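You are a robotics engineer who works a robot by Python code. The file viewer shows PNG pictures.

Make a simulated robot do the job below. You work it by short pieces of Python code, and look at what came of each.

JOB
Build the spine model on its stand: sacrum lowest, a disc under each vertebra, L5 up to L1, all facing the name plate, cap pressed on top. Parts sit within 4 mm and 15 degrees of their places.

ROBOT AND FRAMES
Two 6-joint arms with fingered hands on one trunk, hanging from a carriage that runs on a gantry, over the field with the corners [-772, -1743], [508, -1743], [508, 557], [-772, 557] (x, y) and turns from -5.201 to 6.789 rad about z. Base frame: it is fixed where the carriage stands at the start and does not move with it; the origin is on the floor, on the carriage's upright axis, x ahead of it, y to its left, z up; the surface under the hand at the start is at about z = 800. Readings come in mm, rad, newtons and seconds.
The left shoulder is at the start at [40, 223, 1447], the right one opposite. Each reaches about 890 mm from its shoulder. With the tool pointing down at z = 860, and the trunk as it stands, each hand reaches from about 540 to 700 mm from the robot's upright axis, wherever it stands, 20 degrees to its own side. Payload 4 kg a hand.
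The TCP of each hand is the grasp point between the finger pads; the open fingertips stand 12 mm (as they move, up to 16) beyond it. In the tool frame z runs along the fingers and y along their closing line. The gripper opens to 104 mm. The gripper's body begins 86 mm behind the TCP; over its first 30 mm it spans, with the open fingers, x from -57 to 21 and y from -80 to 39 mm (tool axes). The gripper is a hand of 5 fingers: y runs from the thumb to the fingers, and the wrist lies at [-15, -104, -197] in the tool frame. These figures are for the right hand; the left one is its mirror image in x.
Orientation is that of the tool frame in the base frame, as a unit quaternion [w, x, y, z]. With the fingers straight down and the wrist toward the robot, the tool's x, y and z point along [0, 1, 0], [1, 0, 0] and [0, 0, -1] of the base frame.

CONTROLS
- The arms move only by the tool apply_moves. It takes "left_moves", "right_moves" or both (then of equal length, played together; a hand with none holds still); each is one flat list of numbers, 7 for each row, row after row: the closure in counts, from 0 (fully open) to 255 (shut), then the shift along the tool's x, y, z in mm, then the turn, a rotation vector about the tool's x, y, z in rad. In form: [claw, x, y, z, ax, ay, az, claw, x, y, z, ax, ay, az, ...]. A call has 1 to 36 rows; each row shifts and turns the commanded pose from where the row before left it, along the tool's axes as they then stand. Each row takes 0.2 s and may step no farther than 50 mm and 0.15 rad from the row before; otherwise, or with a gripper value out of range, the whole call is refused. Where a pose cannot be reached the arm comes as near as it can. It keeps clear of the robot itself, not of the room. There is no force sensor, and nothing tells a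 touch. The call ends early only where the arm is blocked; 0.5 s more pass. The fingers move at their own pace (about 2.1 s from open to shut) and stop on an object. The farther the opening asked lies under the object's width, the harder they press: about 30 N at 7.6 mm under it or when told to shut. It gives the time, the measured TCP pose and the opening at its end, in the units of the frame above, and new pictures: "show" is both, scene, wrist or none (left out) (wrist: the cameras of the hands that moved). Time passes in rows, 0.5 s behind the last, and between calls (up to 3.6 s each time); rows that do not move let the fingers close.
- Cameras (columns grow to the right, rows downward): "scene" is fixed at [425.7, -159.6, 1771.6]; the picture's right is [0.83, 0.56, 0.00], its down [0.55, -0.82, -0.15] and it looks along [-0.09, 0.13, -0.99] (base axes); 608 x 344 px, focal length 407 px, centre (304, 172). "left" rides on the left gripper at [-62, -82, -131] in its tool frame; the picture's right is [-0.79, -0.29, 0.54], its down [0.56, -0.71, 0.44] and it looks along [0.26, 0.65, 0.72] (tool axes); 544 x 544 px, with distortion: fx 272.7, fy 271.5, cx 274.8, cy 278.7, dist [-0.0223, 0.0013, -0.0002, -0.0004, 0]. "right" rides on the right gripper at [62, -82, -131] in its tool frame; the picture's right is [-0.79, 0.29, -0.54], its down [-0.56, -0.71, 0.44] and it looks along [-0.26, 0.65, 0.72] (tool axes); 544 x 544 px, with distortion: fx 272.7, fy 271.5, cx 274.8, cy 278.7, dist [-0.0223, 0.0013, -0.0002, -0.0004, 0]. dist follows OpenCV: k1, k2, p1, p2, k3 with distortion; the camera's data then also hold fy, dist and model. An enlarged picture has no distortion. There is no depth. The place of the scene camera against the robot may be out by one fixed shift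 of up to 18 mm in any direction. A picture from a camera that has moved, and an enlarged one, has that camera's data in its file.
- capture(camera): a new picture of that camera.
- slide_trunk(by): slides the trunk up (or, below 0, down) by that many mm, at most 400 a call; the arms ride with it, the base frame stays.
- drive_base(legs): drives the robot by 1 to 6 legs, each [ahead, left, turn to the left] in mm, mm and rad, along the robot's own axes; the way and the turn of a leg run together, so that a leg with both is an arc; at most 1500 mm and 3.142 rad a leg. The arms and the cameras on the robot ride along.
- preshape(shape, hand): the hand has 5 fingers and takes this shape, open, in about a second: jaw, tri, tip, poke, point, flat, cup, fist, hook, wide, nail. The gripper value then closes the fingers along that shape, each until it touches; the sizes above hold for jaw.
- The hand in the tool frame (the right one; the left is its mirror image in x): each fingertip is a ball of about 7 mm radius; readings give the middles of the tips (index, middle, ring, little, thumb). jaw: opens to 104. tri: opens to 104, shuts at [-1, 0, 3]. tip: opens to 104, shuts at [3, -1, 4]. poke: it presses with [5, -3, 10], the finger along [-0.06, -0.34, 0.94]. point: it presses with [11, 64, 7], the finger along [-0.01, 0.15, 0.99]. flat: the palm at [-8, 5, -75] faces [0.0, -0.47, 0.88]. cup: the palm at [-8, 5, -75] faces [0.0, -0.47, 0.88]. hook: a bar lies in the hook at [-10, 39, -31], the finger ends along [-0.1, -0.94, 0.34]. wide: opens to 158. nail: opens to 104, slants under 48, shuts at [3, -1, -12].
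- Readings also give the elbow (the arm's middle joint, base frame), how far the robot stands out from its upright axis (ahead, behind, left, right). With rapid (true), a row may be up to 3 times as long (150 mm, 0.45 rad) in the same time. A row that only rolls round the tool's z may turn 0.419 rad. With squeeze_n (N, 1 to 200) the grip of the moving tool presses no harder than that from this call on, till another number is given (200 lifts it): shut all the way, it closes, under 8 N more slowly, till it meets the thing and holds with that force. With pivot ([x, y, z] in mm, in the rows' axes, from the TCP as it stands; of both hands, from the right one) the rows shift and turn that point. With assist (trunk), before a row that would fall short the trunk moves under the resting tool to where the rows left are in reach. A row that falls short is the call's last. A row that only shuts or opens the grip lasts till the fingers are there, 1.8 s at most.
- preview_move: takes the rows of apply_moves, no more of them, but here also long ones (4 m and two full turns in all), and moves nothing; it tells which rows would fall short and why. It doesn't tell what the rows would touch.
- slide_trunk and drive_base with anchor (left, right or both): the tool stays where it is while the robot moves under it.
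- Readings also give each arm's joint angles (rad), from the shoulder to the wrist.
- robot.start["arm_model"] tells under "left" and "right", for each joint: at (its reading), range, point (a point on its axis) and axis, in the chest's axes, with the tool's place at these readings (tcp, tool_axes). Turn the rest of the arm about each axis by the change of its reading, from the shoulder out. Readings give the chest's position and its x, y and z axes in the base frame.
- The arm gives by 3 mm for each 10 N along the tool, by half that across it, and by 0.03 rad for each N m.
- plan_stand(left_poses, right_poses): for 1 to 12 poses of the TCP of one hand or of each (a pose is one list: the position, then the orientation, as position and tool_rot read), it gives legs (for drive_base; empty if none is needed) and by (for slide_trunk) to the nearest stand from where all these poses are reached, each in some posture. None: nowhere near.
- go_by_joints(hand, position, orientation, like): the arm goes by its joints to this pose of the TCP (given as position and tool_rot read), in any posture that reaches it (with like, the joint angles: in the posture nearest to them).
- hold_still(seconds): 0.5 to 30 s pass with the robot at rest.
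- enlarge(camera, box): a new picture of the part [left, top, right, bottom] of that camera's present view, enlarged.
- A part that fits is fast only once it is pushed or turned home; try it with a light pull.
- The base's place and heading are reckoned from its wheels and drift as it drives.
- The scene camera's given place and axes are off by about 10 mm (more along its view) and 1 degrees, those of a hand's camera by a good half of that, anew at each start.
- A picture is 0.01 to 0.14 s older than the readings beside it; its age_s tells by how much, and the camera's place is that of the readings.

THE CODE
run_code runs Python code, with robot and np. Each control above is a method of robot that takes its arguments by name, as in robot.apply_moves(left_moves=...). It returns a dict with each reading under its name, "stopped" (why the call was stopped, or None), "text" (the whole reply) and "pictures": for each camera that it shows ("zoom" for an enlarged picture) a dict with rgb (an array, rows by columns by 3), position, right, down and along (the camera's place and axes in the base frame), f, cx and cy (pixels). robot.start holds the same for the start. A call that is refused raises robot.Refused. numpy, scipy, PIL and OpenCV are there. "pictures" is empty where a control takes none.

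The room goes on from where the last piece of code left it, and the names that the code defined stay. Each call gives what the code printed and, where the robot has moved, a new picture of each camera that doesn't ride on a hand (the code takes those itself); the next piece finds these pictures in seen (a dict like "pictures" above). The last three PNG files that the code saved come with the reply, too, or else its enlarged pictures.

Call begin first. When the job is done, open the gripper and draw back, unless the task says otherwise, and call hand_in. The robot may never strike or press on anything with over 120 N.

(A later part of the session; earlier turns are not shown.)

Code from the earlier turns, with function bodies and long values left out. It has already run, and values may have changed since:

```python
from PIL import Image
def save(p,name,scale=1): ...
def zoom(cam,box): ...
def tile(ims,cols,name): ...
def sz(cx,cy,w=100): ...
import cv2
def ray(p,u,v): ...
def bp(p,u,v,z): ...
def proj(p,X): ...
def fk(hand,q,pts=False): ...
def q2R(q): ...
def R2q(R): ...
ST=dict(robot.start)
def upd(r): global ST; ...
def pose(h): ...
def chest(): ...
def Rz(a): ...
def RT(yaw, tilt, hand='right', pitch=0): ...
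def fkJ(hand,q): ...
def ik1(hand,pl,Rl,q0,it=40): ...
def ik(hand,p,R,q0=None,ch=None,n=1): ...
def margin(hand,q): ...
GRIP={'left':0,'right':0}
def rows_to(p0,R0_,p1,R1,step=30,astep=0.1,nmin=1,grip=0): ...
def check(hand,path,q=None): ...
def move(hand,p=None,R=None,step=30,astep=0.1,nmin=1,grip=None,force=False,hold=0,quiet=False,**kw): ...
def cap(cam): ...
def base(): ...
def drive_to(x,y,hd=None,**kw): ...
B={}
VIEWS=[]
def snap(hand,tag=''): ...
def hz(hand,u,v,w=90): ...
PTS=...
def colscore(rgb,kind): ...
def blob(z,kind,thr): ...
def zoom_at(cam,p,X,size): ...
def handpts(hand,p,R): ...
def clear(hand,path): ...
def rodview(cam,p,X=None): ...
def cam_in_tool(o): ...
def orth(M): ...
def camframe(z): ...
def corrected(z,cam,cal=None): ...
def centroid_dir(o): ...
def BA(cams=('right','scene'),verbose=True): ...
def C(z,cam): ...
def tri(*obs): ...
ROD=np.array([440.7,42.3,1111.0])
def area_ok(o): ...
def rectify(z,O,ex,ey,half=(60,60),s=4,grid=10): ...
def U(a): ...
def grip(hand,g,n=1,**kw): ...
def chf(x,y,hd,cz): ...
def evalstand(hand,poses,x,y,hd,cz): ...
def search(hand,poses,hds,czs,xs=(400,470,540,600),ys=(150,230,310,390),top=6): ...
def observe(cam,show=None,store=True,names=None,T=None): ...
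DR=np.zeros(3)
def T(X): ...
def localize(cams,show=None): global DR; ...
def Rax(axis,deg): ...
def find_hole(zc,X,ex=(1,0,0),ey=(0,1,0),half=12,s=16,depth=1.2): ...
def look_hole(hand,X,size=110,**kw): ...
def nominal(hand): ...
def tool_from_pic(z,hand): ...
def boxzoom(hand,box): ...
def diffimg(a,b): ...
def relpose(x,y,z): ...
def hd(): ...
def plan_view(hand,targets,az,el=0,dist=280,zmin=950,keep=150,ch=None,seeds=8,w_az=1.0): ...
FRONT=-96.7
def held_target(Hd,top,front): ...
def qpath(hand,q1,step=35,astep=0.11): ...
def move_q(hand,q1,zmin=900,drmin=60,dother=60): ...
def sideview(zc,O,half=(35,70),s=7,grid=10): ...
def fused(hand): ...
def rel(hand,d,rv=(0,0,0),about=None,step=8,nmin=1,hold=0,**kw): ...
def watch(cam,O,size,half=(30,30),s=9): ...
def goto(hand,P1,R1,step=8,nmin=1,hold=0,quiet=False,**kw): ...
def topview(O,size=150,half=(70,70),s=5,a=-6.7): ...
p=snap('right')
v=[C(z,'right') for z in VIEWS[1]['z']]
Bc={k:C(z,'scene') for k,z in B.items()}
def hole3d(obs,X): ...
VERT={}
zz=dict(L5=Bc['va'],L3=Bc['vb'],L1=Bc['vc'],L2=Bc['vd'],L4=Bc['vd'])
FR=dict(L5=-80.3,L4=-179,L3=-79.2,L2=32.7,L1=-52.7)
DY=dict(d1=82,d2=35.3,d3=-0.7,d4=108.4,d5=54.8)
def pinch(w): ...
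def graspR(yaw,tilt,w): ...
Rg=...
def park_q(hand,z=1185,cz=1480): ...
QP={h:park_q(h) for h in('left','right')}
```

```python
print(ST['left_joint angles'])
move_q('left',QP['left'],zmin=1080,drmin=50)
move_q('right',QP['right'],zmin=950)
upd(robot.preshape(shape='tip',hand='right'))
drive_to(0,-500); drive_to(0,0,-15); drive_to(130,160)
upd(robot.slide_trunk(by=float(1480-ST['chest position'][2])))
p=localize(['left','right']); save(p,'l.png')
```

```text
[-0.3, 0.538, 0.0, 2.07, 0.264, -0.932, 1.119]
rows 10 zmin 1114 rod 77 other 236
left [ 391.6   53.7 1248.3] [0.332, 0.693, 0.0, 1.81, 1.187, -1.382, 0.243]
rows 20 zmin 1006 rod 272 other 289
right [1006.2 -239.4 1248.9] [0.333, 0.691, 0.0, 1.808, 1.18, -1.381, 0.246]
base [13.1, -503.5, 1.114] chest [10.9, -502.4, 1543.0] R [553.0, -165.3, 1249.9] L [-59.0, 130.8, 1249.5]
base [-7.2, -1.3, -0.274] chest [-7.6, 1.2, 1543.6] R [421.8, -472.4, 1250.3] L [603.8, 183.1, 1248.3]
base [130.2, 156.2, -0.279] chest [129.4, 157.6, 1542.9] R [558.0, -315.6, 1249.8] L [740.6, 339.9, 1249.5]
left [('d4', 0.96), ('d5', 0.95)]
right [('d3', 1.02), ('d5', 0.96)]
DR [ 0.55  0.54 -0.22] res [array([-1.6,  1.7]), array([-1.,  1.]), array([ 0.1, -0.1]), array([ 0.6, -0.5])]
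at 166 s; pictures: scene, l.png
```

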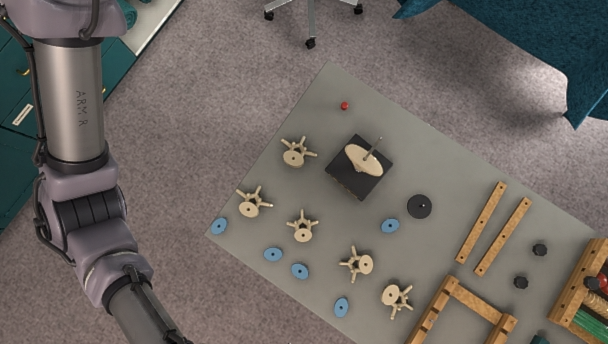

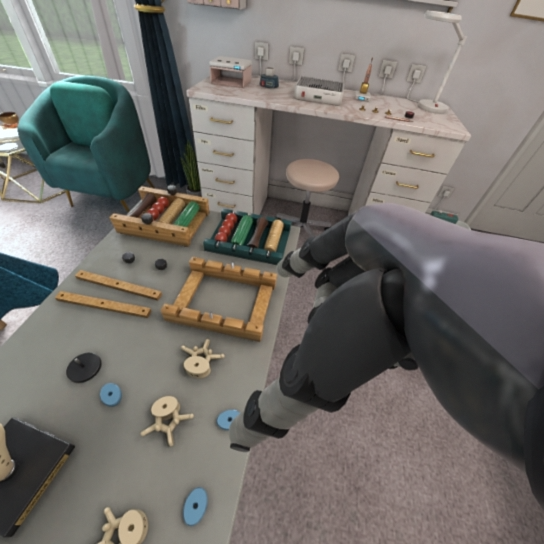

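```python
def closure(opening): return float(np.clip(255*(1-opening/103.5),0,255))
def plan_ok(hand,p,R):
    p0,Rc=pose(hand); rows,path=rows_to(p0,Rc,np.array(p,float),R); return check(hand,path),clear(hand,path)
def approach(top,yaw,w,zp,tilt=30,extra=13,hover=45):
    R,cg=graspR(yaw+DR[2],tilt,w); X=T(top); X0=X.copy()
    GRIP['right']=closure(w+extra)
    tg=np.array([X[0],X[1],zp])-R@cg
    print(plan_ok('right',tg+[0,0,110],R))
    move('right',tg+[0,0,110],R,step=40,squeeze_n=10,quiet=True)
    move('right',tg+[0,0,hover],R,step=20,quiet=True)
    h,p,zc,im=look_hole('right',X,90); print('hole',h,'vs predicted',X0,'open',ST['right_opening'])
    return h[0],R,cg,rectify(zc,h[0],U(yaw+DR[2]),U(yaw+DR[2]+90),(54,54),5)
def tips_rel(X,yaw):
    P,R=fused('right'); ft=np.array(ST['right_fingertips'])[[0,4]]@R.T+P
    return (ft-[X[0],X[1],800])@np.array([U(yaw),U(yaw+90),[0,0,1]]).T
def descend(X,R,cg,yaw,zp):
    tg=np.array([X[0],X[1],zp])-R@cg
    goto('right',tg+[0,0,10],R,step=12,quiet=True)
    goto('right',tg,R,step=4)
    h,p,zc,im=look_hole('right',X,90); print('hole',h,'tips',tips_rel(h[0],yaw))
    return h[0],zc
X,Rg,cg,im=approach(PTS['d3']+[0,0,5],DY['d3'],45,809)
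save({'rgb':np.hstack([im,cap('right')['rgb'][:540]])},'z.png')
```

```text
((True, array([-0.09,  0.43,  0.  ,  1.61,  1.01, -0.98, -0.11]), (np.float64(0.68), np.float64(0.07))), (911, 261))
hole (array([ 462.69, -242.18,  810.04]), np.float64(3.421241963750789)) vs predicted [ 461.13 -242.32  810.04] open 59.6
at 171 s; pictures: scene, z.png
```

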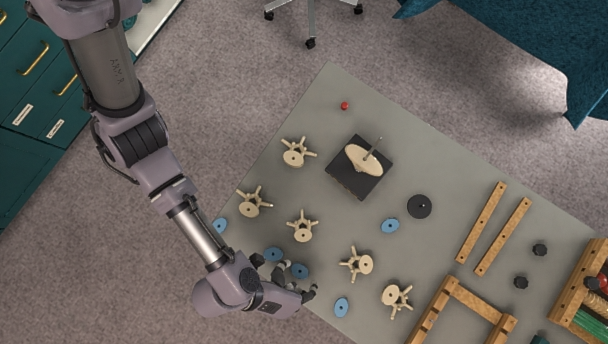

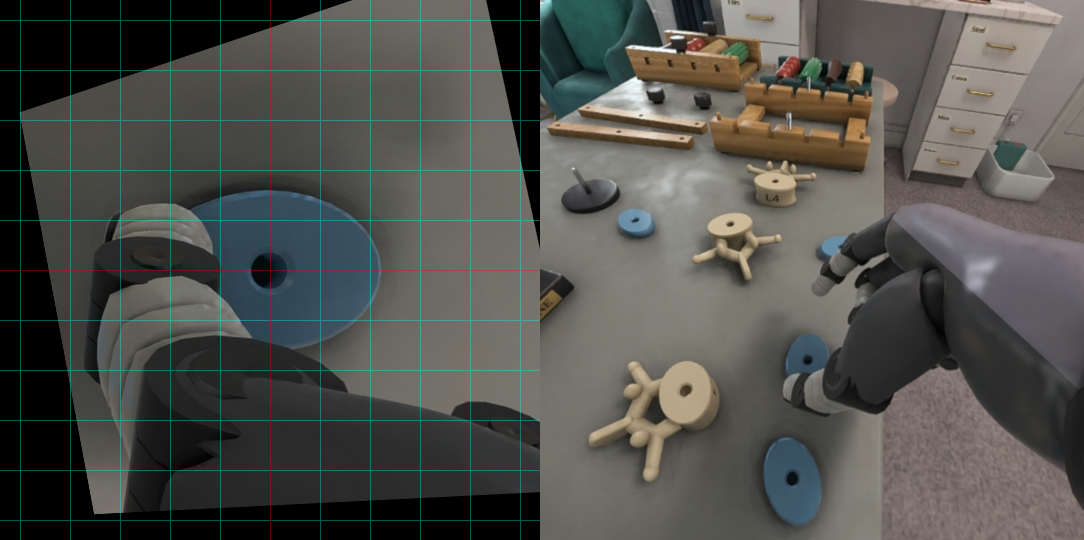

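```python
X,zc=descend(X,Rg,cg,DY['d3'],809)
BOXR=[190,250,360,420]
a=boxzoom('right',BOXR)
tile([a['rgb'],rectify(zc,X,U(DY['d3']),U(DY['d3']+90),(54,54),5)],2,'z.png')
```

```text
right [ 464.34 -249.02  810.43] err [ 1.92 -1.39  0.48] rot [-0.29  0.02 -0.25] open 59.3
hole (array([ 461.13, -243.71,  810.04]), np.float64(3.5338966894639263)) tips [[ 38.66  -0.5   11.  ]
 [-34.1    1.4   10.76]]
at 174 s; pictures: scene, z.png
```

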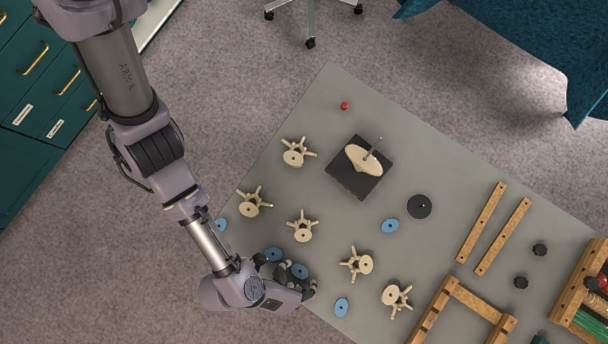

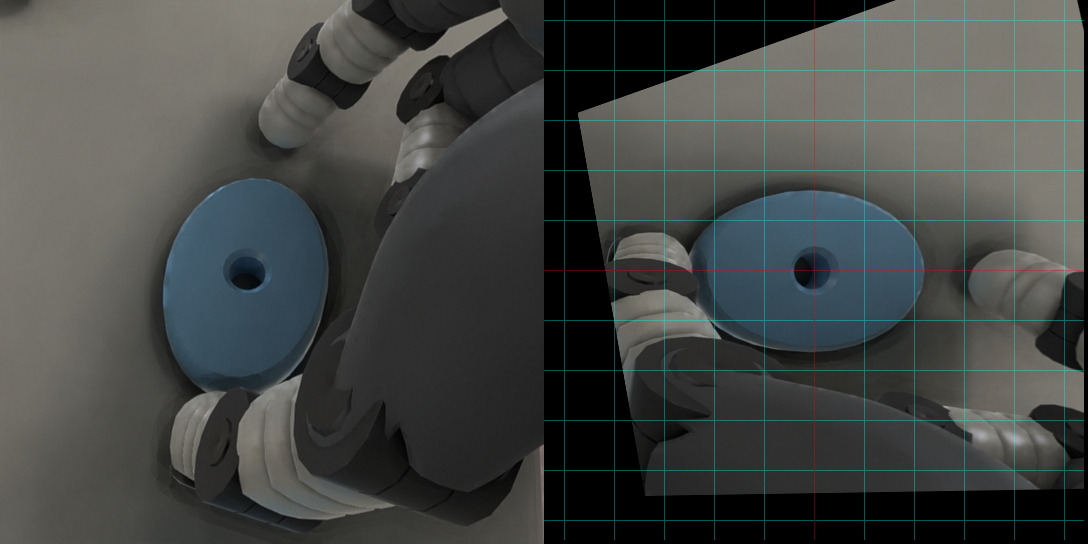

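```python
def nudge(hand,d,n=1,hold=0,**kw):
    P,R=pose(hand); dt=R.T@np.array(d,float)/n
    return upd(robot.apply_moves(**{hand+'_moves':[float(GRIP[hand]),*map(float,dt),0,0,0]*n+[float(GRIP[hand]),0,0,0,0,0,0]*hold},**kw))
def gray(z): return cv2.GaussianBlur(np.asarray(z['rgb']).astype(np.float32).mean(2),(0,0),1.2)
def shift(a,b,box,m=25):
    x0,y0,x1,y1=box; A=gray(a)[y0:y1,x0:x1]; Bg=np.pad(gray(b),m,mode='edge')[y0:y1+2*m,x0:x1+2*m]
    r=cv2.matchTemplate(Bg,A,cv2.TM_CCOEFF_NORMED); _,mx,_,(u,w)=cv2.minMaxLoc(r)
    if 0<u<2*m and 0<w<2*m:
        du=(r[w,u-1]-r[w,u+1])/(2*(r[w,u-1]-2*r[w,u]+r[w,u+1])); dw=(r[w-1,u]-r[w+1,u])/(2*(r[w-1,u]-2*r[w,u]+r[w+1,u]))
    else: du=dw=0
    return np.array([u+du-m,w+dw-m])
nudge('right',[-1.5,0,0])
a=boxzoom('right',BOXR)
for k in range(4):
    nudge('right',[0,0,-1]); b=boxzoom('right',BOXR)
    print(k,fused('right')[0],'disc',shift(a,b,(215,245,275,305)),'index',shift(a,b,(280,20,380,110)),'thumb',shift(a,b,(190,400,300,490)))
tile([a['rgb'],b['rgb'],diffimg(a,b)],3,'z.png')
```

```text
0 [ 463.07 -248.76  809.8 ] disc [-1.89  0.43] index [0.01 0.  ] thumb [-1.73  0.9 ]
1 [ 463.02 -248.93  809.75] disc [-2.42 -0.02] index [ 0.11 -0.49] thumb [-1.06  2.37]
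2 [ 462.88 -249.15  809.93] disc [-2.31 -1.61] index [-2.46  9.8 ] thumb [-1.71 -1.25]
3 [ 463.12 -249.33  809.65] disc [-1.83 -8.74] index [-3.96 16.53] thumb [ -2.23 -15.49]
at 177 s; pictures: scene, z.png
```

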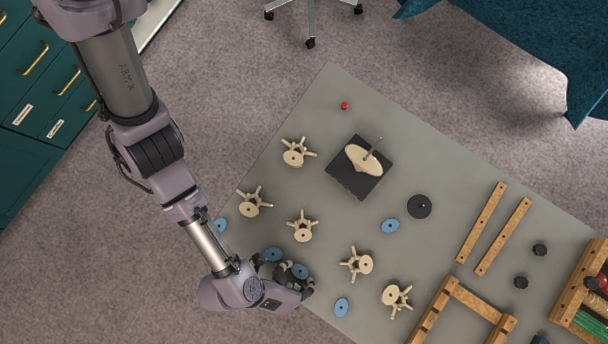

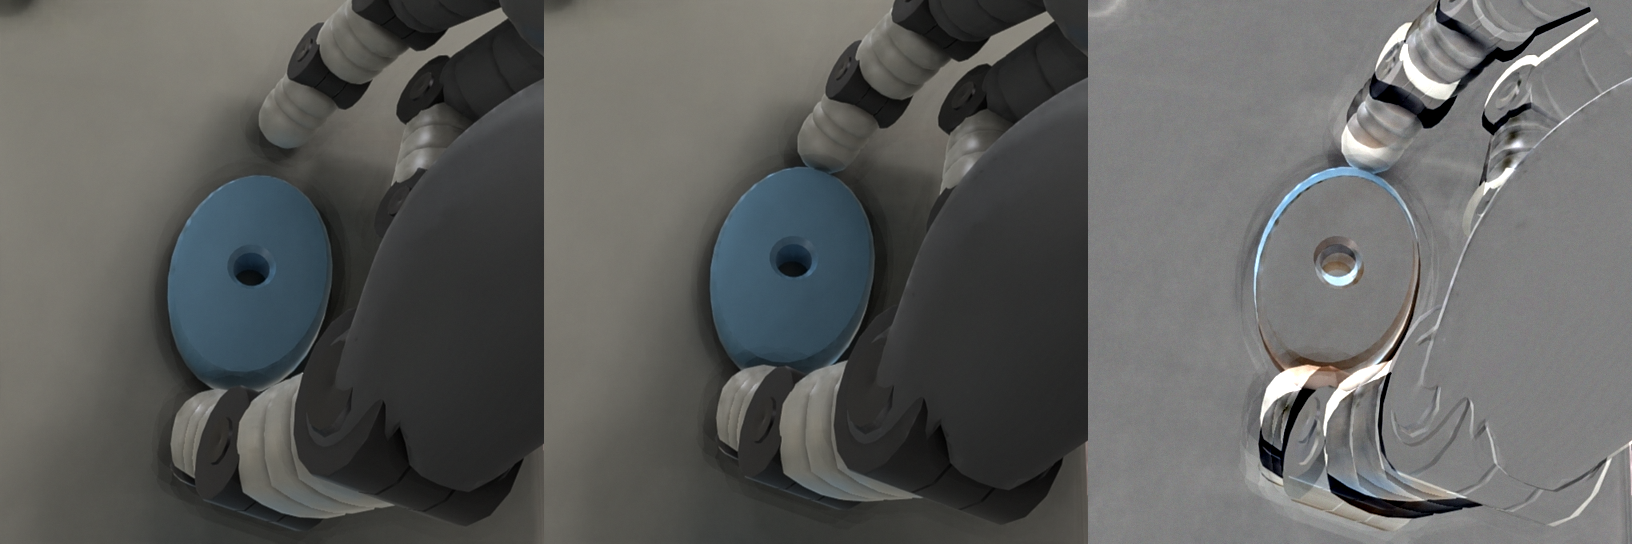

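```python
nudge('right',[0,0,5],2)
grip('right',closure(62),2); grip('right',closure(57),2)
h,p,zc,im=look_hole('right',X,90); P,R=tool_from_pic(p,'right')
print(h,P,ST['right_opening'],tips_rel(h[0],DY['d3']),'hole in tool',R.T@(h[0]-P),cg)
b=boxzoom('right',BOXR)
tile([a['rgb'],b['rgb'],diffimg(a,b)],3,'z.png')
```

```text
(array([ 461.12, -241.99,  810.04]), np.float64(3.4454143999672424)) [ 461.33 -246.53  811.69] 58.6 [[ 36.76  -1.16   9.62]
 [-35.73   1.5   10.45]] hole in tool [ 3.02 -0.81  3.7 ] [ 4.22 -0.5   3.55]
at 180 s; pictures: scene, z.png
```

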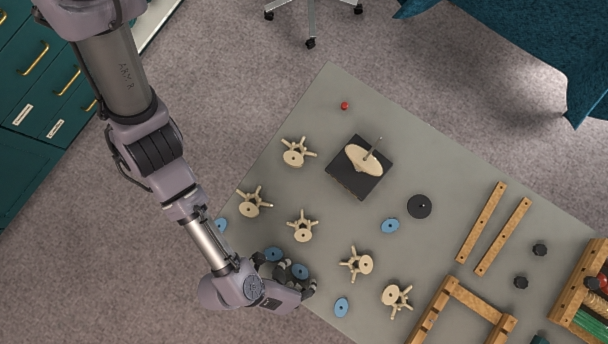

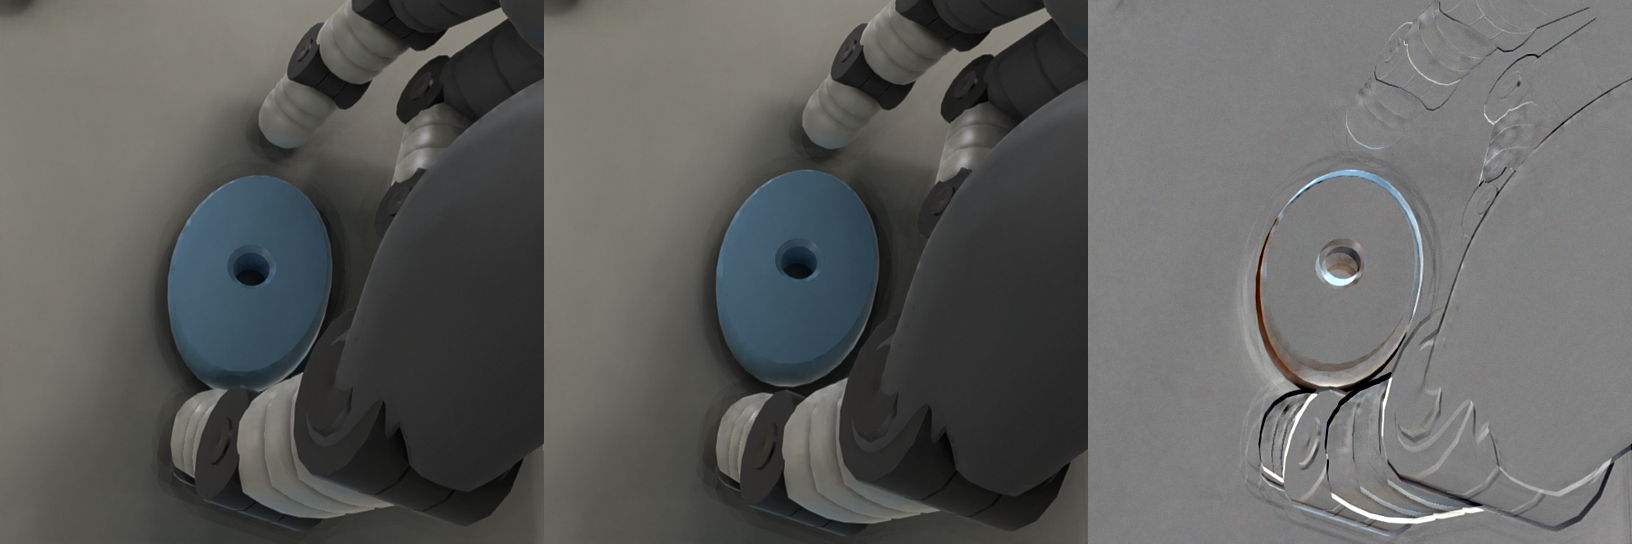

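```python
nudge('right',[0,0,-1.5])
a=boxzoom('right',BOXR); print(fused('right')[0])
grip('right',255,3,squeeze_n=6)
b=boxzoom('right',BOXR); print(fused('right')[0],ST['right_opening'],ST['right_fingertips'])
nudge('right',[0,0,6],3,hold=3)
c=boxzoom('right',BOXR); print(fused('right')[0],ST['right_opening'],ST['right_fingertips'])
print(shift(a,b,(215,235,285,295)),shift(b,c,(215,235,285,295)))
tile([a['rgb'],b['rgb'],c['rgb'],diffimg(a,b),diffimg(b,c)],3,'z.png')
```

```text
[ 462.38 -248.28  809.4 ]
[ 462.84 -248.32  809.91] 38.7 [[8.1, 23.4, 5.5], [-10.3, -3.7, -47.0], [-26.0, -6.7, -54.8], [-41.6, -9.8, -62.2], [1.5, -33.3, 3.2]]
[ 462.39 -248.48  814.26] 38.2 [[7.6, 23.2, 4.5], [-9.7, -4.1, -54.1], [-27.4, -6.0, -61.8], [-41.9, -7.4, -67.8], [-0.3, -32.0, 3.0]]
[-3.42 10.93] [0.96 1.7 ]
at 183 s; pictures: scene, z.png
```

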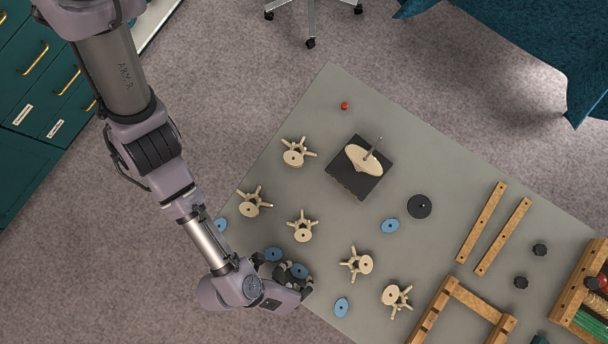

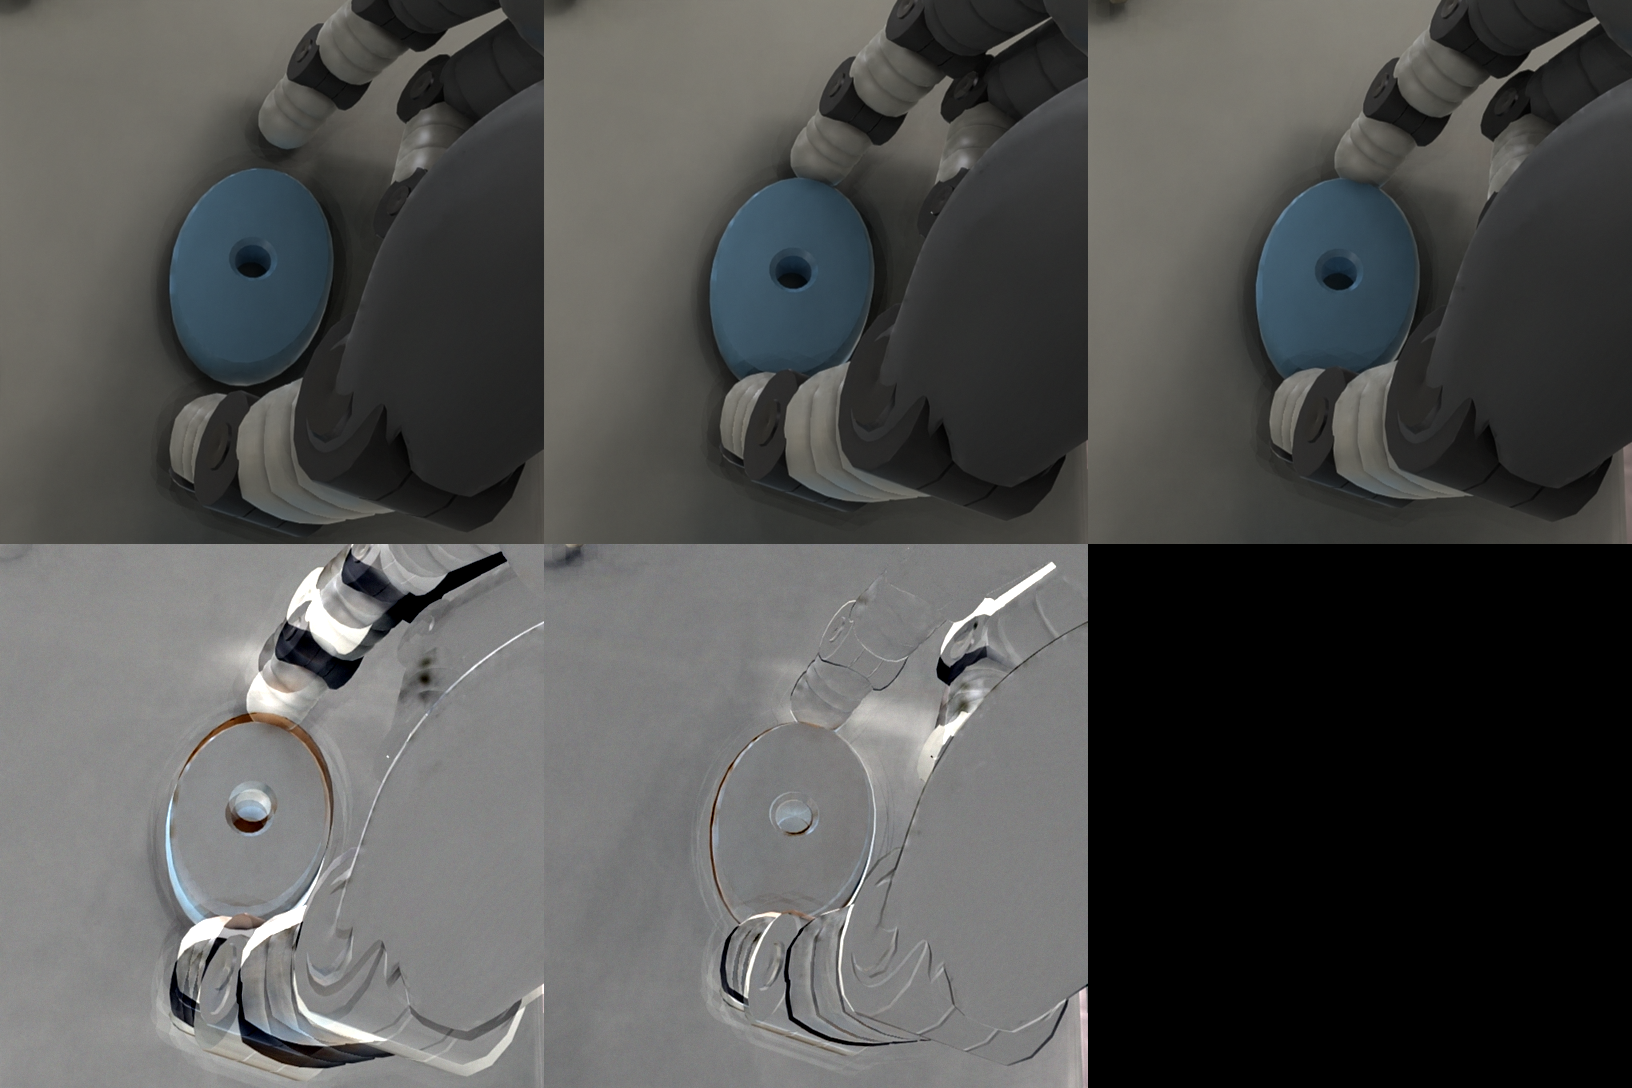

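```python
nudge('right',[0,0,10],2)
upd(robot.hold_still(seconds=5))
d=boxzoom('right',BOXR); print(shift(c,d,(215,235,285,295)),ST['right_opening'],ST['right_fingertips'])
P,R=pose('right')
pl=cap('left'); zl=zoom_at('left',C(pl,'left'),P,90)
tile([d['rgb'],diffimg(c,d),(zl or pl)['rgb']],3,'z.png')
```

```text
[-0.38 -0.18] 38.0 [[7.6, 23.2, 4.5], [-9.7, -4.1, -54.1], [-26.6, -6.4, -60.8], [-41.9, -7.4, -67.8], [-0.3, -32.0, 3.0]]
at 189 s; pictures: scene, z.png
```

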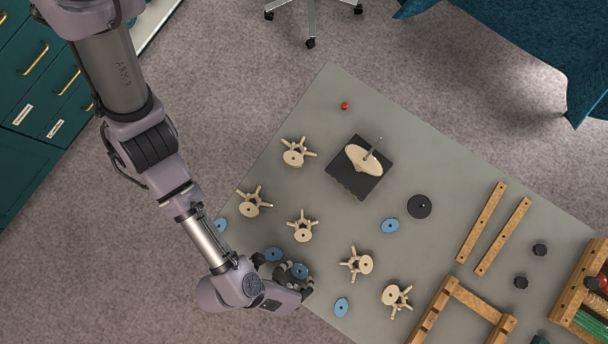

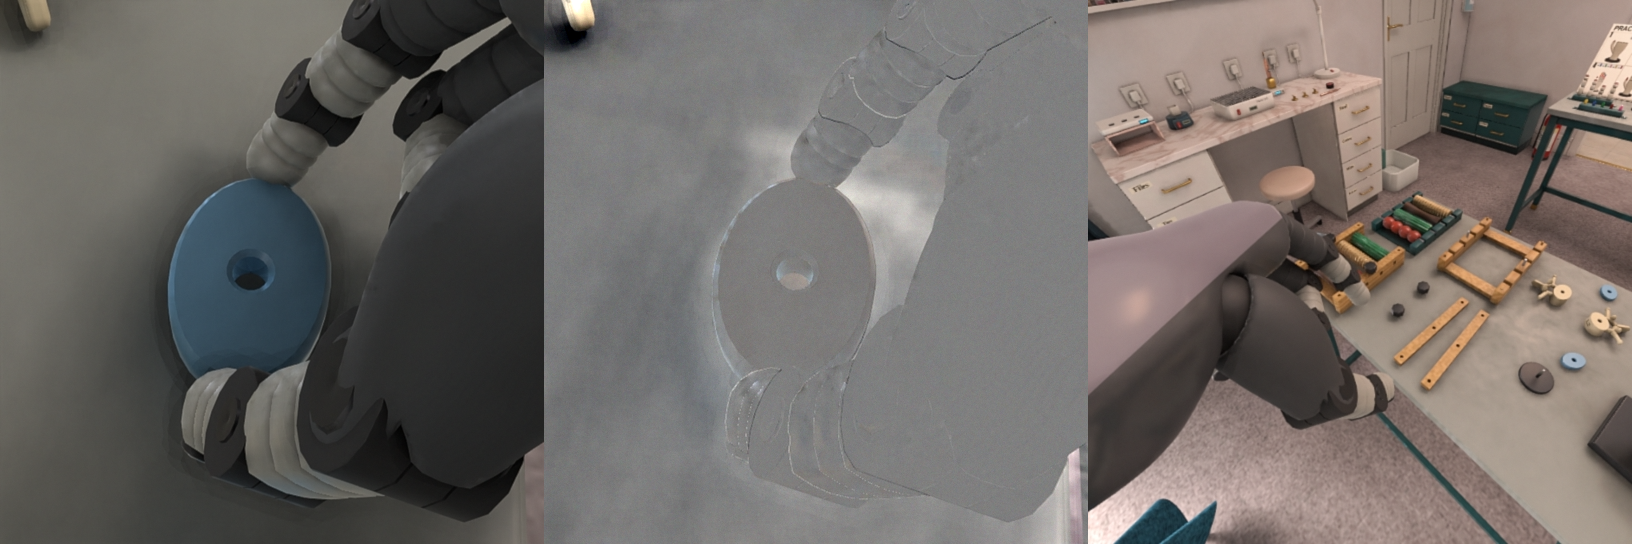

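```python
def measure_held(dz_top,front,H,w):
    # dz_top: height of the part's top over the TCP with the hand as it picked it
    p=cap('right'); P,R=tool_from_pic(p,'right'); X=P+R@pinch(w)[0]*0.5+R@pinch(w)[1]*0.5; X[2]=P[2]+dz_top
    zc=C(zoom_at('right',C(p,'right'),X,90),'right'); h,im=find_hole(zc,X)
    Hd=dict(top=R.T@(h[0]-P),up=R.T@np.array([0,0,1.]),front=R.T@U(front),H=H)
    print('held',Hd,'r',h[1]); return Hd,rectify(zc,h[0],U(front+90),U(front+180),(54,54),5)
HELD,im0=measure_held(-0.1,DY['d3']-90,10,45)
REFR=boxzoom('right',BOXR)
PLACE=(-37,441,-10)
def carry():
    P,R=pose('right')
    move('right',[P[0],P[1],max(P[2],900)],step=25,quiet=True)
    pt,Rt_=held_target(HELD,relpose(520,-290,1180),FRONT-PLACE[2]+hd())
    print(plan_ok('right',pt,Rt_))
    (ok,q,info),(zm,dr)=plan_ok('right',pt,Rt_); assert dr>50
    move('right',pt,Rt_,step=25,astep=0.07)
    drive_to(*PLACE)
carry()
p=localize(['right','left'])
e=boxzoom('right',BOXR); print(shift(REFR,e,(215,235,285,295)))
tile([im0,e['rgb'],cap('left')['rgb']],3,'z.png')
```

```text
held {'top': array([ 3.55, -4.1 ,  2.4 ]), 'up': array([ 0.5 , -0.05, -0.87]), 'front': array([-0.85,  0.14, -0.5 ]), 'H': 10} r 3.4074336561842777
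((True, array([ 0.22,  0.55,  0.  ,  2.04,  0.83, -1.42,  0.61]), (np.float64(0.48), np.float64(0.11))), (919, 259))
right at [ 550.4 -270.7 1180.3] err [-2.46  0.04  0.2 ] rot err [-0.01  0.01  0.1 ] open 37.3 (np.float64(0.48), np.float64(0.09))
base [-38.1, 438.6, -0.173] chest [-36.6, 441.5, 1482.3] R [426.6, 55.8, 1178.9] L [553.3, 685.6, 1185.7]
right [('d2', 1.01), ('cap', 0.25)]
left [('d4', 0.95), ('d5', 0.99)]
DR [ 0.08  0.91 -0.07] res [array([-0.1, -0.1]), array([ 0.1, -0. ]), array([-1. ,  2.8]), array([-0.9,  1.7])]
[-1.94 -2.63]
at 197 s; pictures: scene, z.png
```

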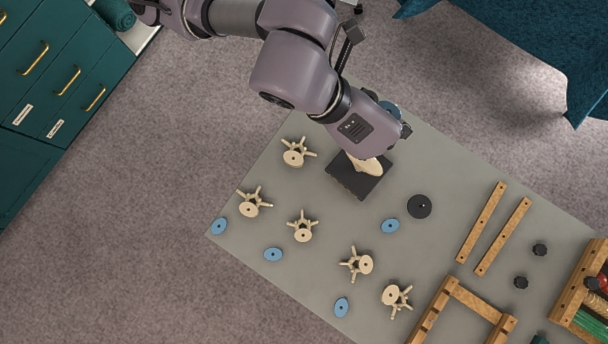

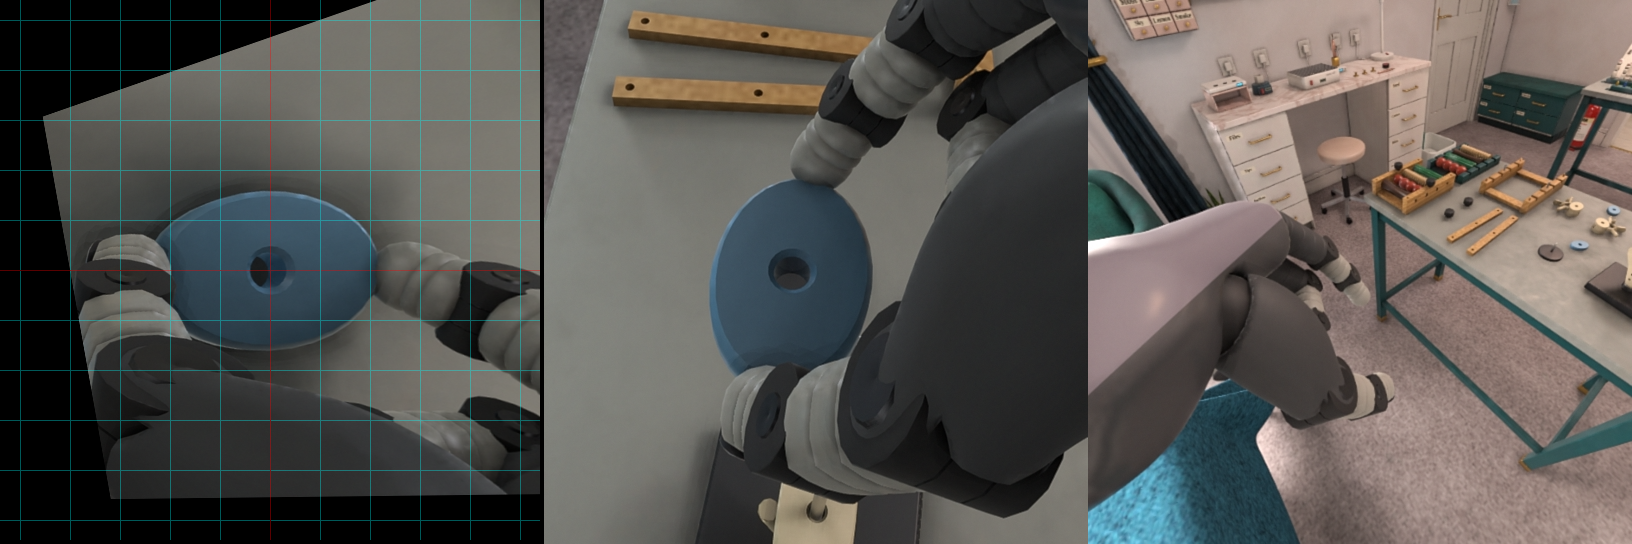

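```python
tipO=T(ROD)
pt,Rt_=held_target(HELD,tipO+[0,0,10+25],FRONT+DR[2])
goto('right',pt,Rt_,step=10)
PV={}
for az in (60,85,110,135,160):
    PV[az]=plan_view('left',[tipO+[0,0,60],tipO-[0,0,130]],az,0,dist=320,keep=130,zmin=930)
```

```text
right [ 445.72   38.07 1147.64] err [2.06 0.05 1.54] rot [0.03 0.   0.21] open 37.2
cost 0.87 q [ 0.77 -0.17  0.    0.6   1.31 -1.68  1.8 ] tcp [ 485.07  254.77 1112.16] cam [ 598.29  374.81 1089.66] az 65.0 el 2.0 d 367.0
cost 0.09 q [ 0.67 -0.16  0.    0.6   1.61 -0.95 -1.36] tcp [ 559.24  249.01 1028.37] cam [ 466.71  378.35 1077.79] az 86.0 el 0.0 d 336.0
cost 0.56 q [ 0.07 -0.17  0.    1.32  2.15 -0.95 -1.68] tcp [ 456.61  292.64 1094.4 ] cam [ 327.16  393.11 1064.75] az 108.0 el -2.0 d 368.0
cost 4.52 q [-0.35 -0.2   0.    1.55  2.46 -1.04 -2.1 ] tcp [ 335.21  346.9  1086.63] cam [ 185.98  404.25 1039.99] az 125.0 el -5.0 d 443.0
cost 17.18 q [-0.64 -0.24  0.    1.66  2.52 -1.27 -2.41] tcp [ 220.64  371.78 1096.63] cam [  73.07  411.56 1030.5 ] az 135.0 el -5.0 d 522.0
at 199 s; pictures: scene
```

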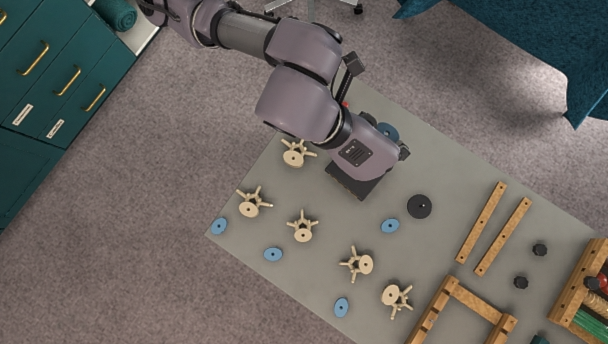

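```python
PV[85]=plan_view('left',[tipO+[0,0,60],tipO-[0,0,200]],85,10,dist=330,keep=130,zmin=930)
QOBS=PV[85][2]
move_q('left',QOBS)
p=snap('left')
im,zL,a=watch('left',tipO+[0,0,20],100,(40,30),10)
pr=cap('right'); zr=C(zoom_at('right',C(pr,'right'),tipO+[0,0,15],110),'right')
print(zL['position'],a)
tile([im,p['rgb'],zr['rgb']],3,'z0.png'); Image.fromarray(np.hstack([im[:544],p['rgb'],zr['rgb']])).save('z.png')
```

```text
cost 0.06 q [ 0.68 -0.15  0.    0.6   1.77 -1.01 -1.37] tcp [ 559.97  238.17 1070.16] cam [ 469.    374.52 1099.56] az 85.0 el 10.0 d 338.0
rows 18 zmin 1007 rod 215 other 181
left [ 560.2  238.  1071.7] [0.663, -0.159, 0.0, 0.642, 1.749, -0.998, -1.347]
[ 468.75  373.27 1104.03] -184.8437686315898
at 204 s; pictures: scene, z.png
```

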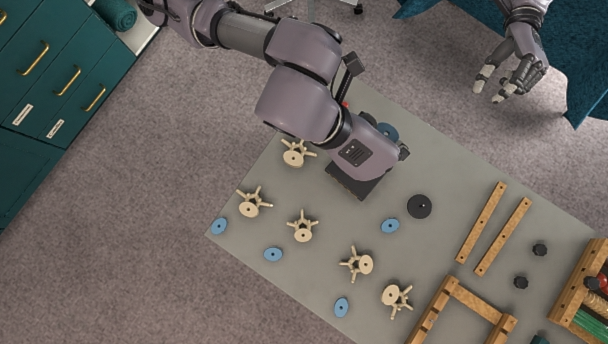

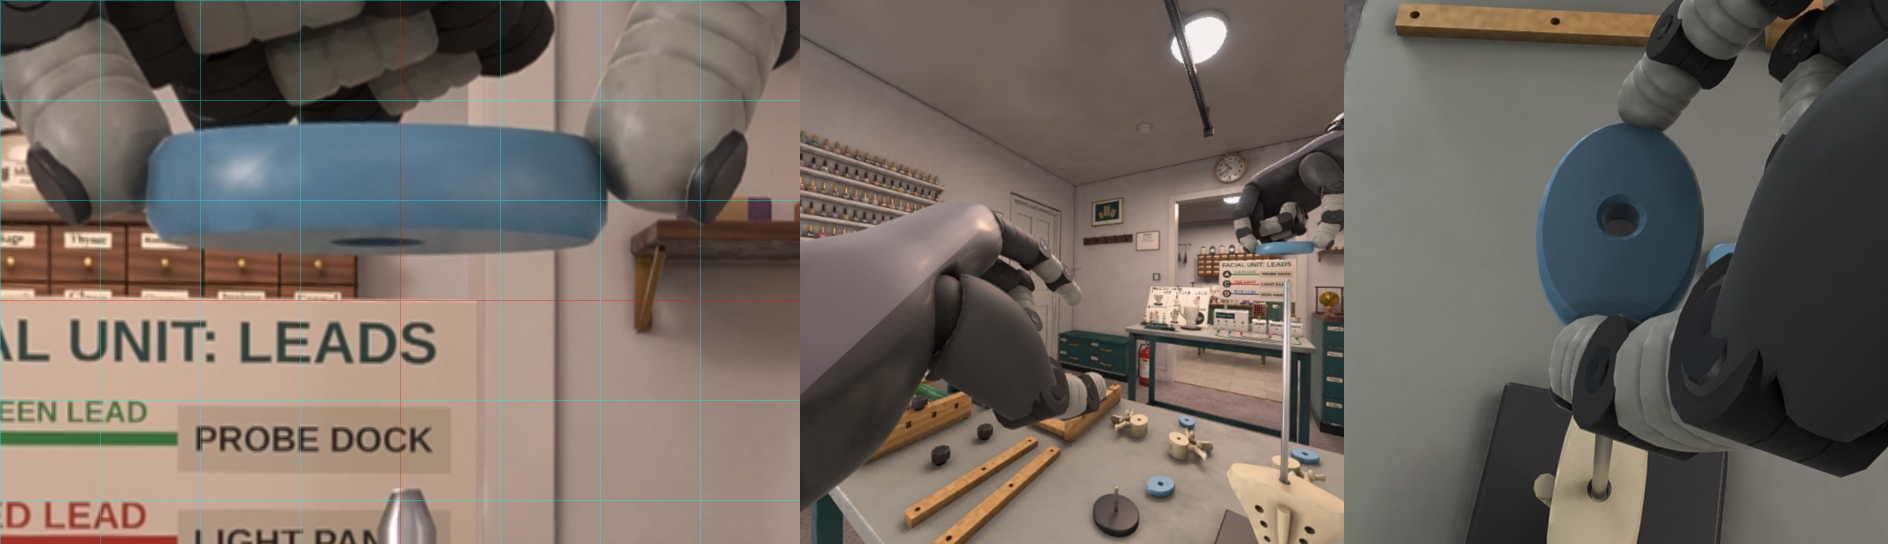

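```python
def check_align(Hd,extra=None):
    imL,zL,a=watch('left',tipO+[0,0,8],100,(36,26),10)
    pr=cap('right'); P,R=tool_from_pic(pr,'right'); top=P+R@Hd['top']
    prc=C(pr,'right'); zh=C(zoom_at('right',prc,top,70),'right'); h,imh=find_hole(zh,top)
    zr=C(zoom_at('right',prc,[top[0],top[1],(top[2]+1000)/2],200),'right')
    v_=top-zr['position']; az=np.degrees(np.arctan2(v_[1],v_[0]))
    # vertical plane through the held hole; columns magnified
    O=h[0] if h is not None else top
    xs=np.arange(-13,13,0.05); zs=np.linspace(O[2]+10,915,520)
    Xg=np.array([O[0],O[1],0])+xs[None,:,None]*U(az-90)+zs[:,None,None]*np.array([0,0,1.])
    uv=proj(zr,Xg.reshape(-1,3)).reshape(len(zs),len(xs),2).astype(np.float32)-0.5
    imR=cv2.remap(np.asarray(zr['rgb']).astype(np.uint8),uv[...,0],uv[...,1],cv2.INTER_LINEAR)
    imR=np.clip(imR.astype(float)*1.3,0,255).astype(np.uint8)
    for g in(-3,0,3): cv2.line(imR,(int(260+g*20),0),(int(260+g*20),520),(255,0,0) if g==0 else (0,255,255),1)
    print('left image right dir',round(a),'| right image right dir',round(az-90),'| hole',h,'rod',tipO,'bottom gap',round(top[2]-Hd['H']-ROD[2],1))
    Image.fromarray(np.hstack([imL,imR,cv2.resize(np.asarray(zh['rgb']).astype(np.uint8),(520,520))])).save('al.png')
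    return h
rel('right',[-2.8,0.3,-20],step=6)
h=check_align(HELD)
```

```text
right [ 442.55   37.85 1126.68] moved [ -2.83   0.06 -20.66] rot [-0.   -0.03  0.02] open 37.6
left image right dir -185 | right image right dir -91 | hole (array([ 441.29,   43.33, 1125.46]), np.float64(3.962540431675072)) rod [ 440.78   43.21 1111.  ] bottom gap 4.5
at 205 s; pictures: scene, al.png
```

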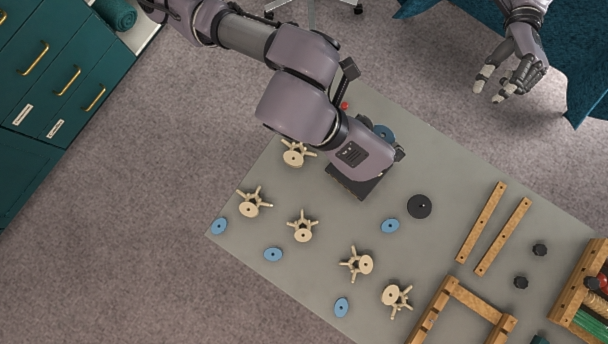

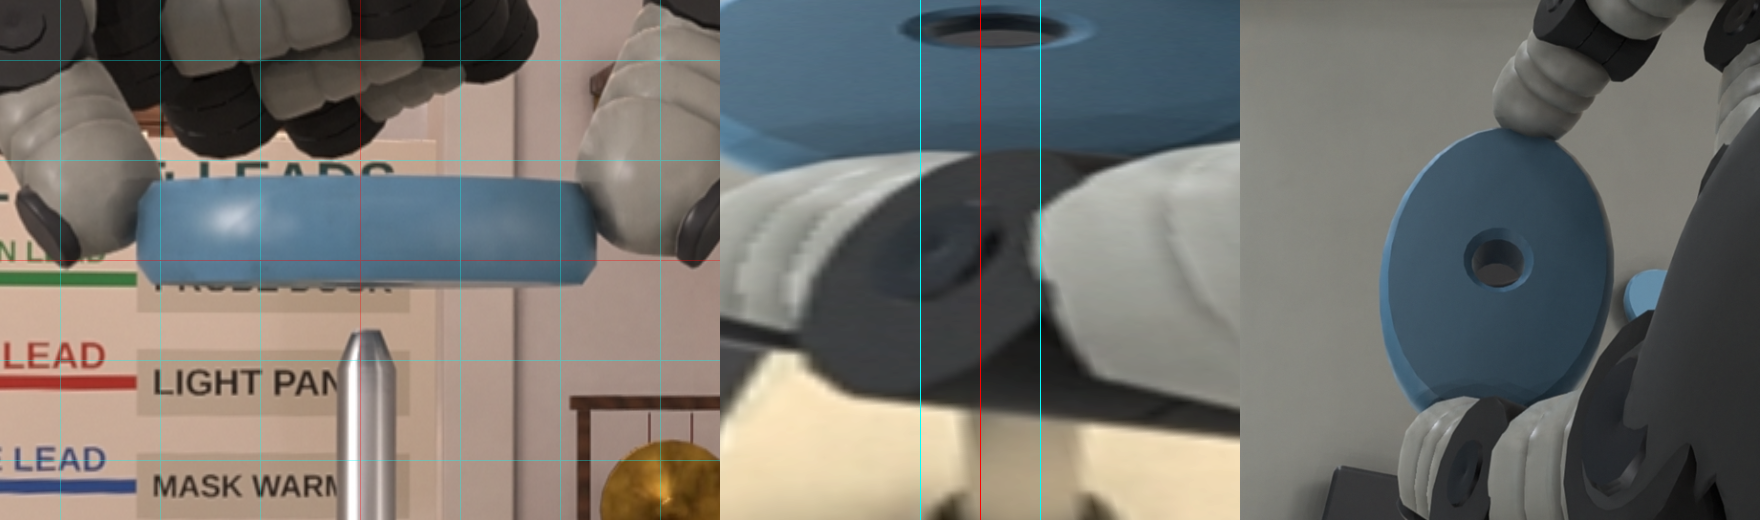

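```python
def peek(Hd,d=(0,-30,0)):
    nudge('right',d,3)
    pr=snap('right'); P,R=tool_from_pic(pr,'right'); top=P+R@Hd['top']; prc=C(pr,'right')
    zh=C(zoom_at('right',prc,top,70),'right'); h,imh=find_hole(zh,top)
    O=np.array([h[0][0]-d[0],h[0][1]-d[1],ROD[2]])
    zt=C(zoom_at('right',prc,O,50),'right')
    im=rectify(zt,O,[1,0,0],[0,1,0],(13,13),20,1)
    print('hole',h,'O',O)
    tile([im,imh],2,'pk.png')
peek(HELD)
```

```text
hole (array([ 442.63,   14.92, 1126.24]), np.float64(3.427952280020441)) O [ 442.63   44.92 1111.  ]
at 207 s; pictures: scene, pk.png
```

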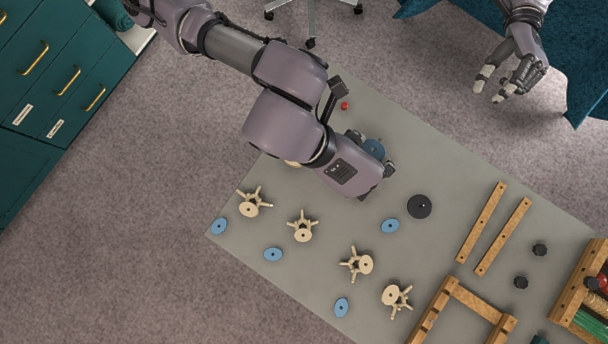

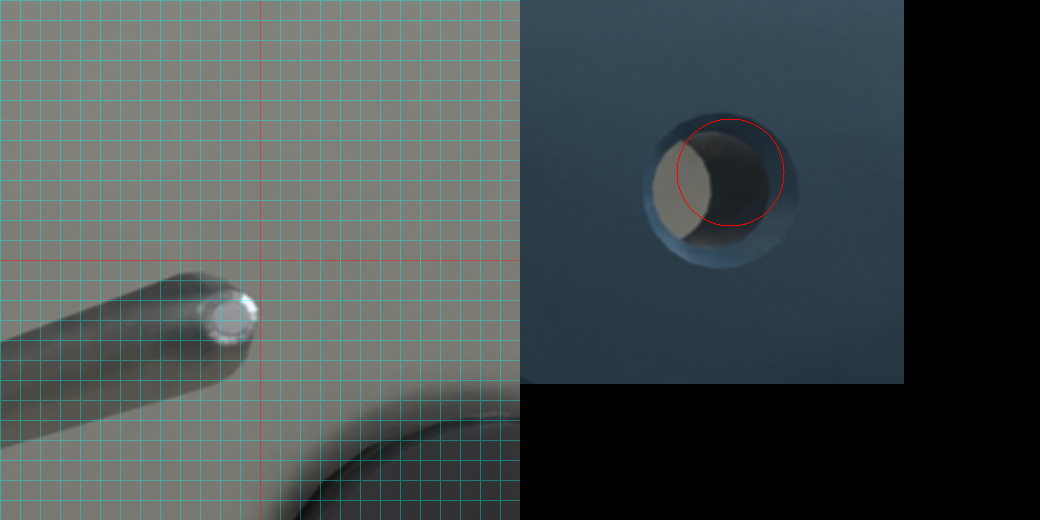

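```python
def find_hole(zc,X,ex=(1,0,0),ey=(0,1,0),half=12,s=16,depth=1.2,rng=7):
    X=np.array(X,float); sc=None; ims=[]
    for dep,rad,wt in ((depth,3.6,1.0),(0,4.8,0.7)):
        im=rectify(zc,X-[0,0,dep],ex,ey,(half+2,half+2),s,0); ims.append(im)
        g=np.log(cv2.GaussianBlur(im.astype(np.float32),(0,0),2.0)+12)
        gx=cv2.Sobel(g,cv2.CV_32F,1,0,ksize=3)/8; gy=cv2.Sobel(g,cv2.CV_32F,0,1,ksize=3)/8
        c=int((half+2)*s); n=int(rng*s); acc=np.zeros((2*n+1,2*n+1),np.float32)
        for t in np.linspace(0,2*np.pi,72,endpoint=False):
            du,dv=int(round(rad*s*np.cos(t))),int(round(rad*s*np.sin(t)))
            sl=(slice(c-n+dv,c+n+1+dv),slice(c-n+du,c+n+1+du))
            gr=np.linalg.norm(gx[sl]*np.cos(t)+gy[sl]*np.sin(t),axis=2); gt=np.linalg.norm(-gx[sl]*np.sin(t)+gy[sl]*np.cos(t),axis=2)
            acc+=np.sqrt(np.maximum(gr-gt,0))
        sc=acc*wt if sc is None else sc+acc*wt
    w,u=np.unravel_index(np.argmax(cv2.GaussianBlur(sc,(0,0),1)),sc.shape); du,dv=(u-n)/s,(w-n)/s
    im=np.clip(ims[0].astype(float)*1.3,0,255).astype(np.uint8); cv2.circle(im,(c+u-n,c+w-n),int(3.6*s),(255,0,0),1)
    return (X+np.array(ex)*du-np.array(ey)*dv,round(float(sc.max()),1)),im
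nudge('right',[-0.2,28.1,0],3)
h=check_align(HELD)
pr=cap('right'); P,R=tool_from_pic(pr,'right'); top=P+R@HELD['top']; h,imh=find_hole(C(zoom_at('right',C(pr,'right'),top,70),'right'),top); save({'rgb':imh},'h.png')
```

```text
left image right dir -185 | right image right dir -92 | hole (array([ 438.93,   40.52, 1126.86]), 33.1) rod [ 440.78   43.21 1111.  ] bottom gap 5.9
at 208 s; pictures: scene, al.png, h.png
```

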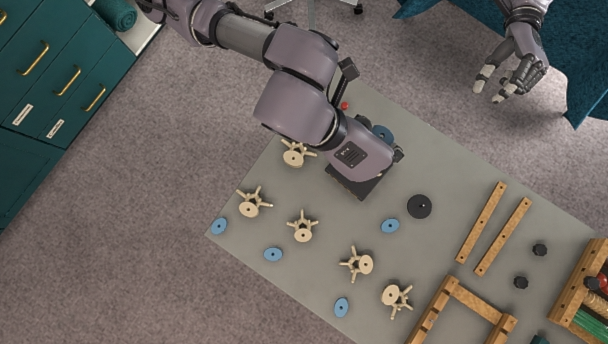

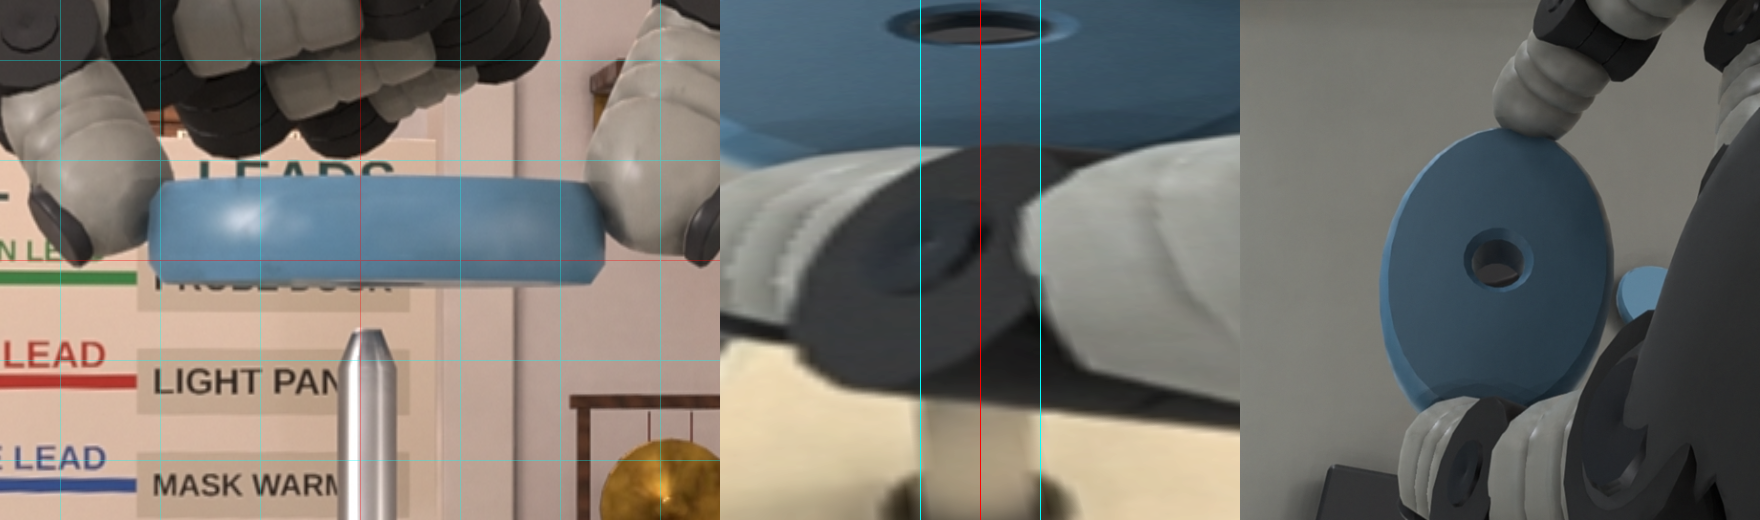

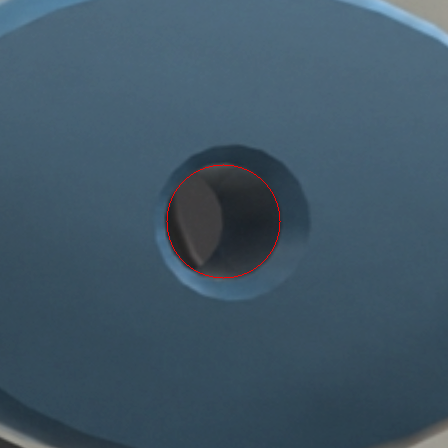

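```python
REFR=boxzoom('right',BOXR)
nudge('right',[0.8,0,0])
nudge('right',[0,0,-24],8)
e=boxzoom('right',BOXR); print(shift(REFR,e,(180,190,330,240)),fused('right')[0],ST['right_opening'])
im,zL,a=watch('left',tipO+[0,0,-8],100,(36,27),10)
Image.fromarray(np.hstack([im,np.asarray(e['rgb'])[:540],diffimg(REFR,e)[:540]]).astype(np.uint8)).save('z.png')
```

```text
[-20.12  12.36] [ 443.54   37.24 1102.31] 30.8
at 211 s; pictures: scene, z.png
```

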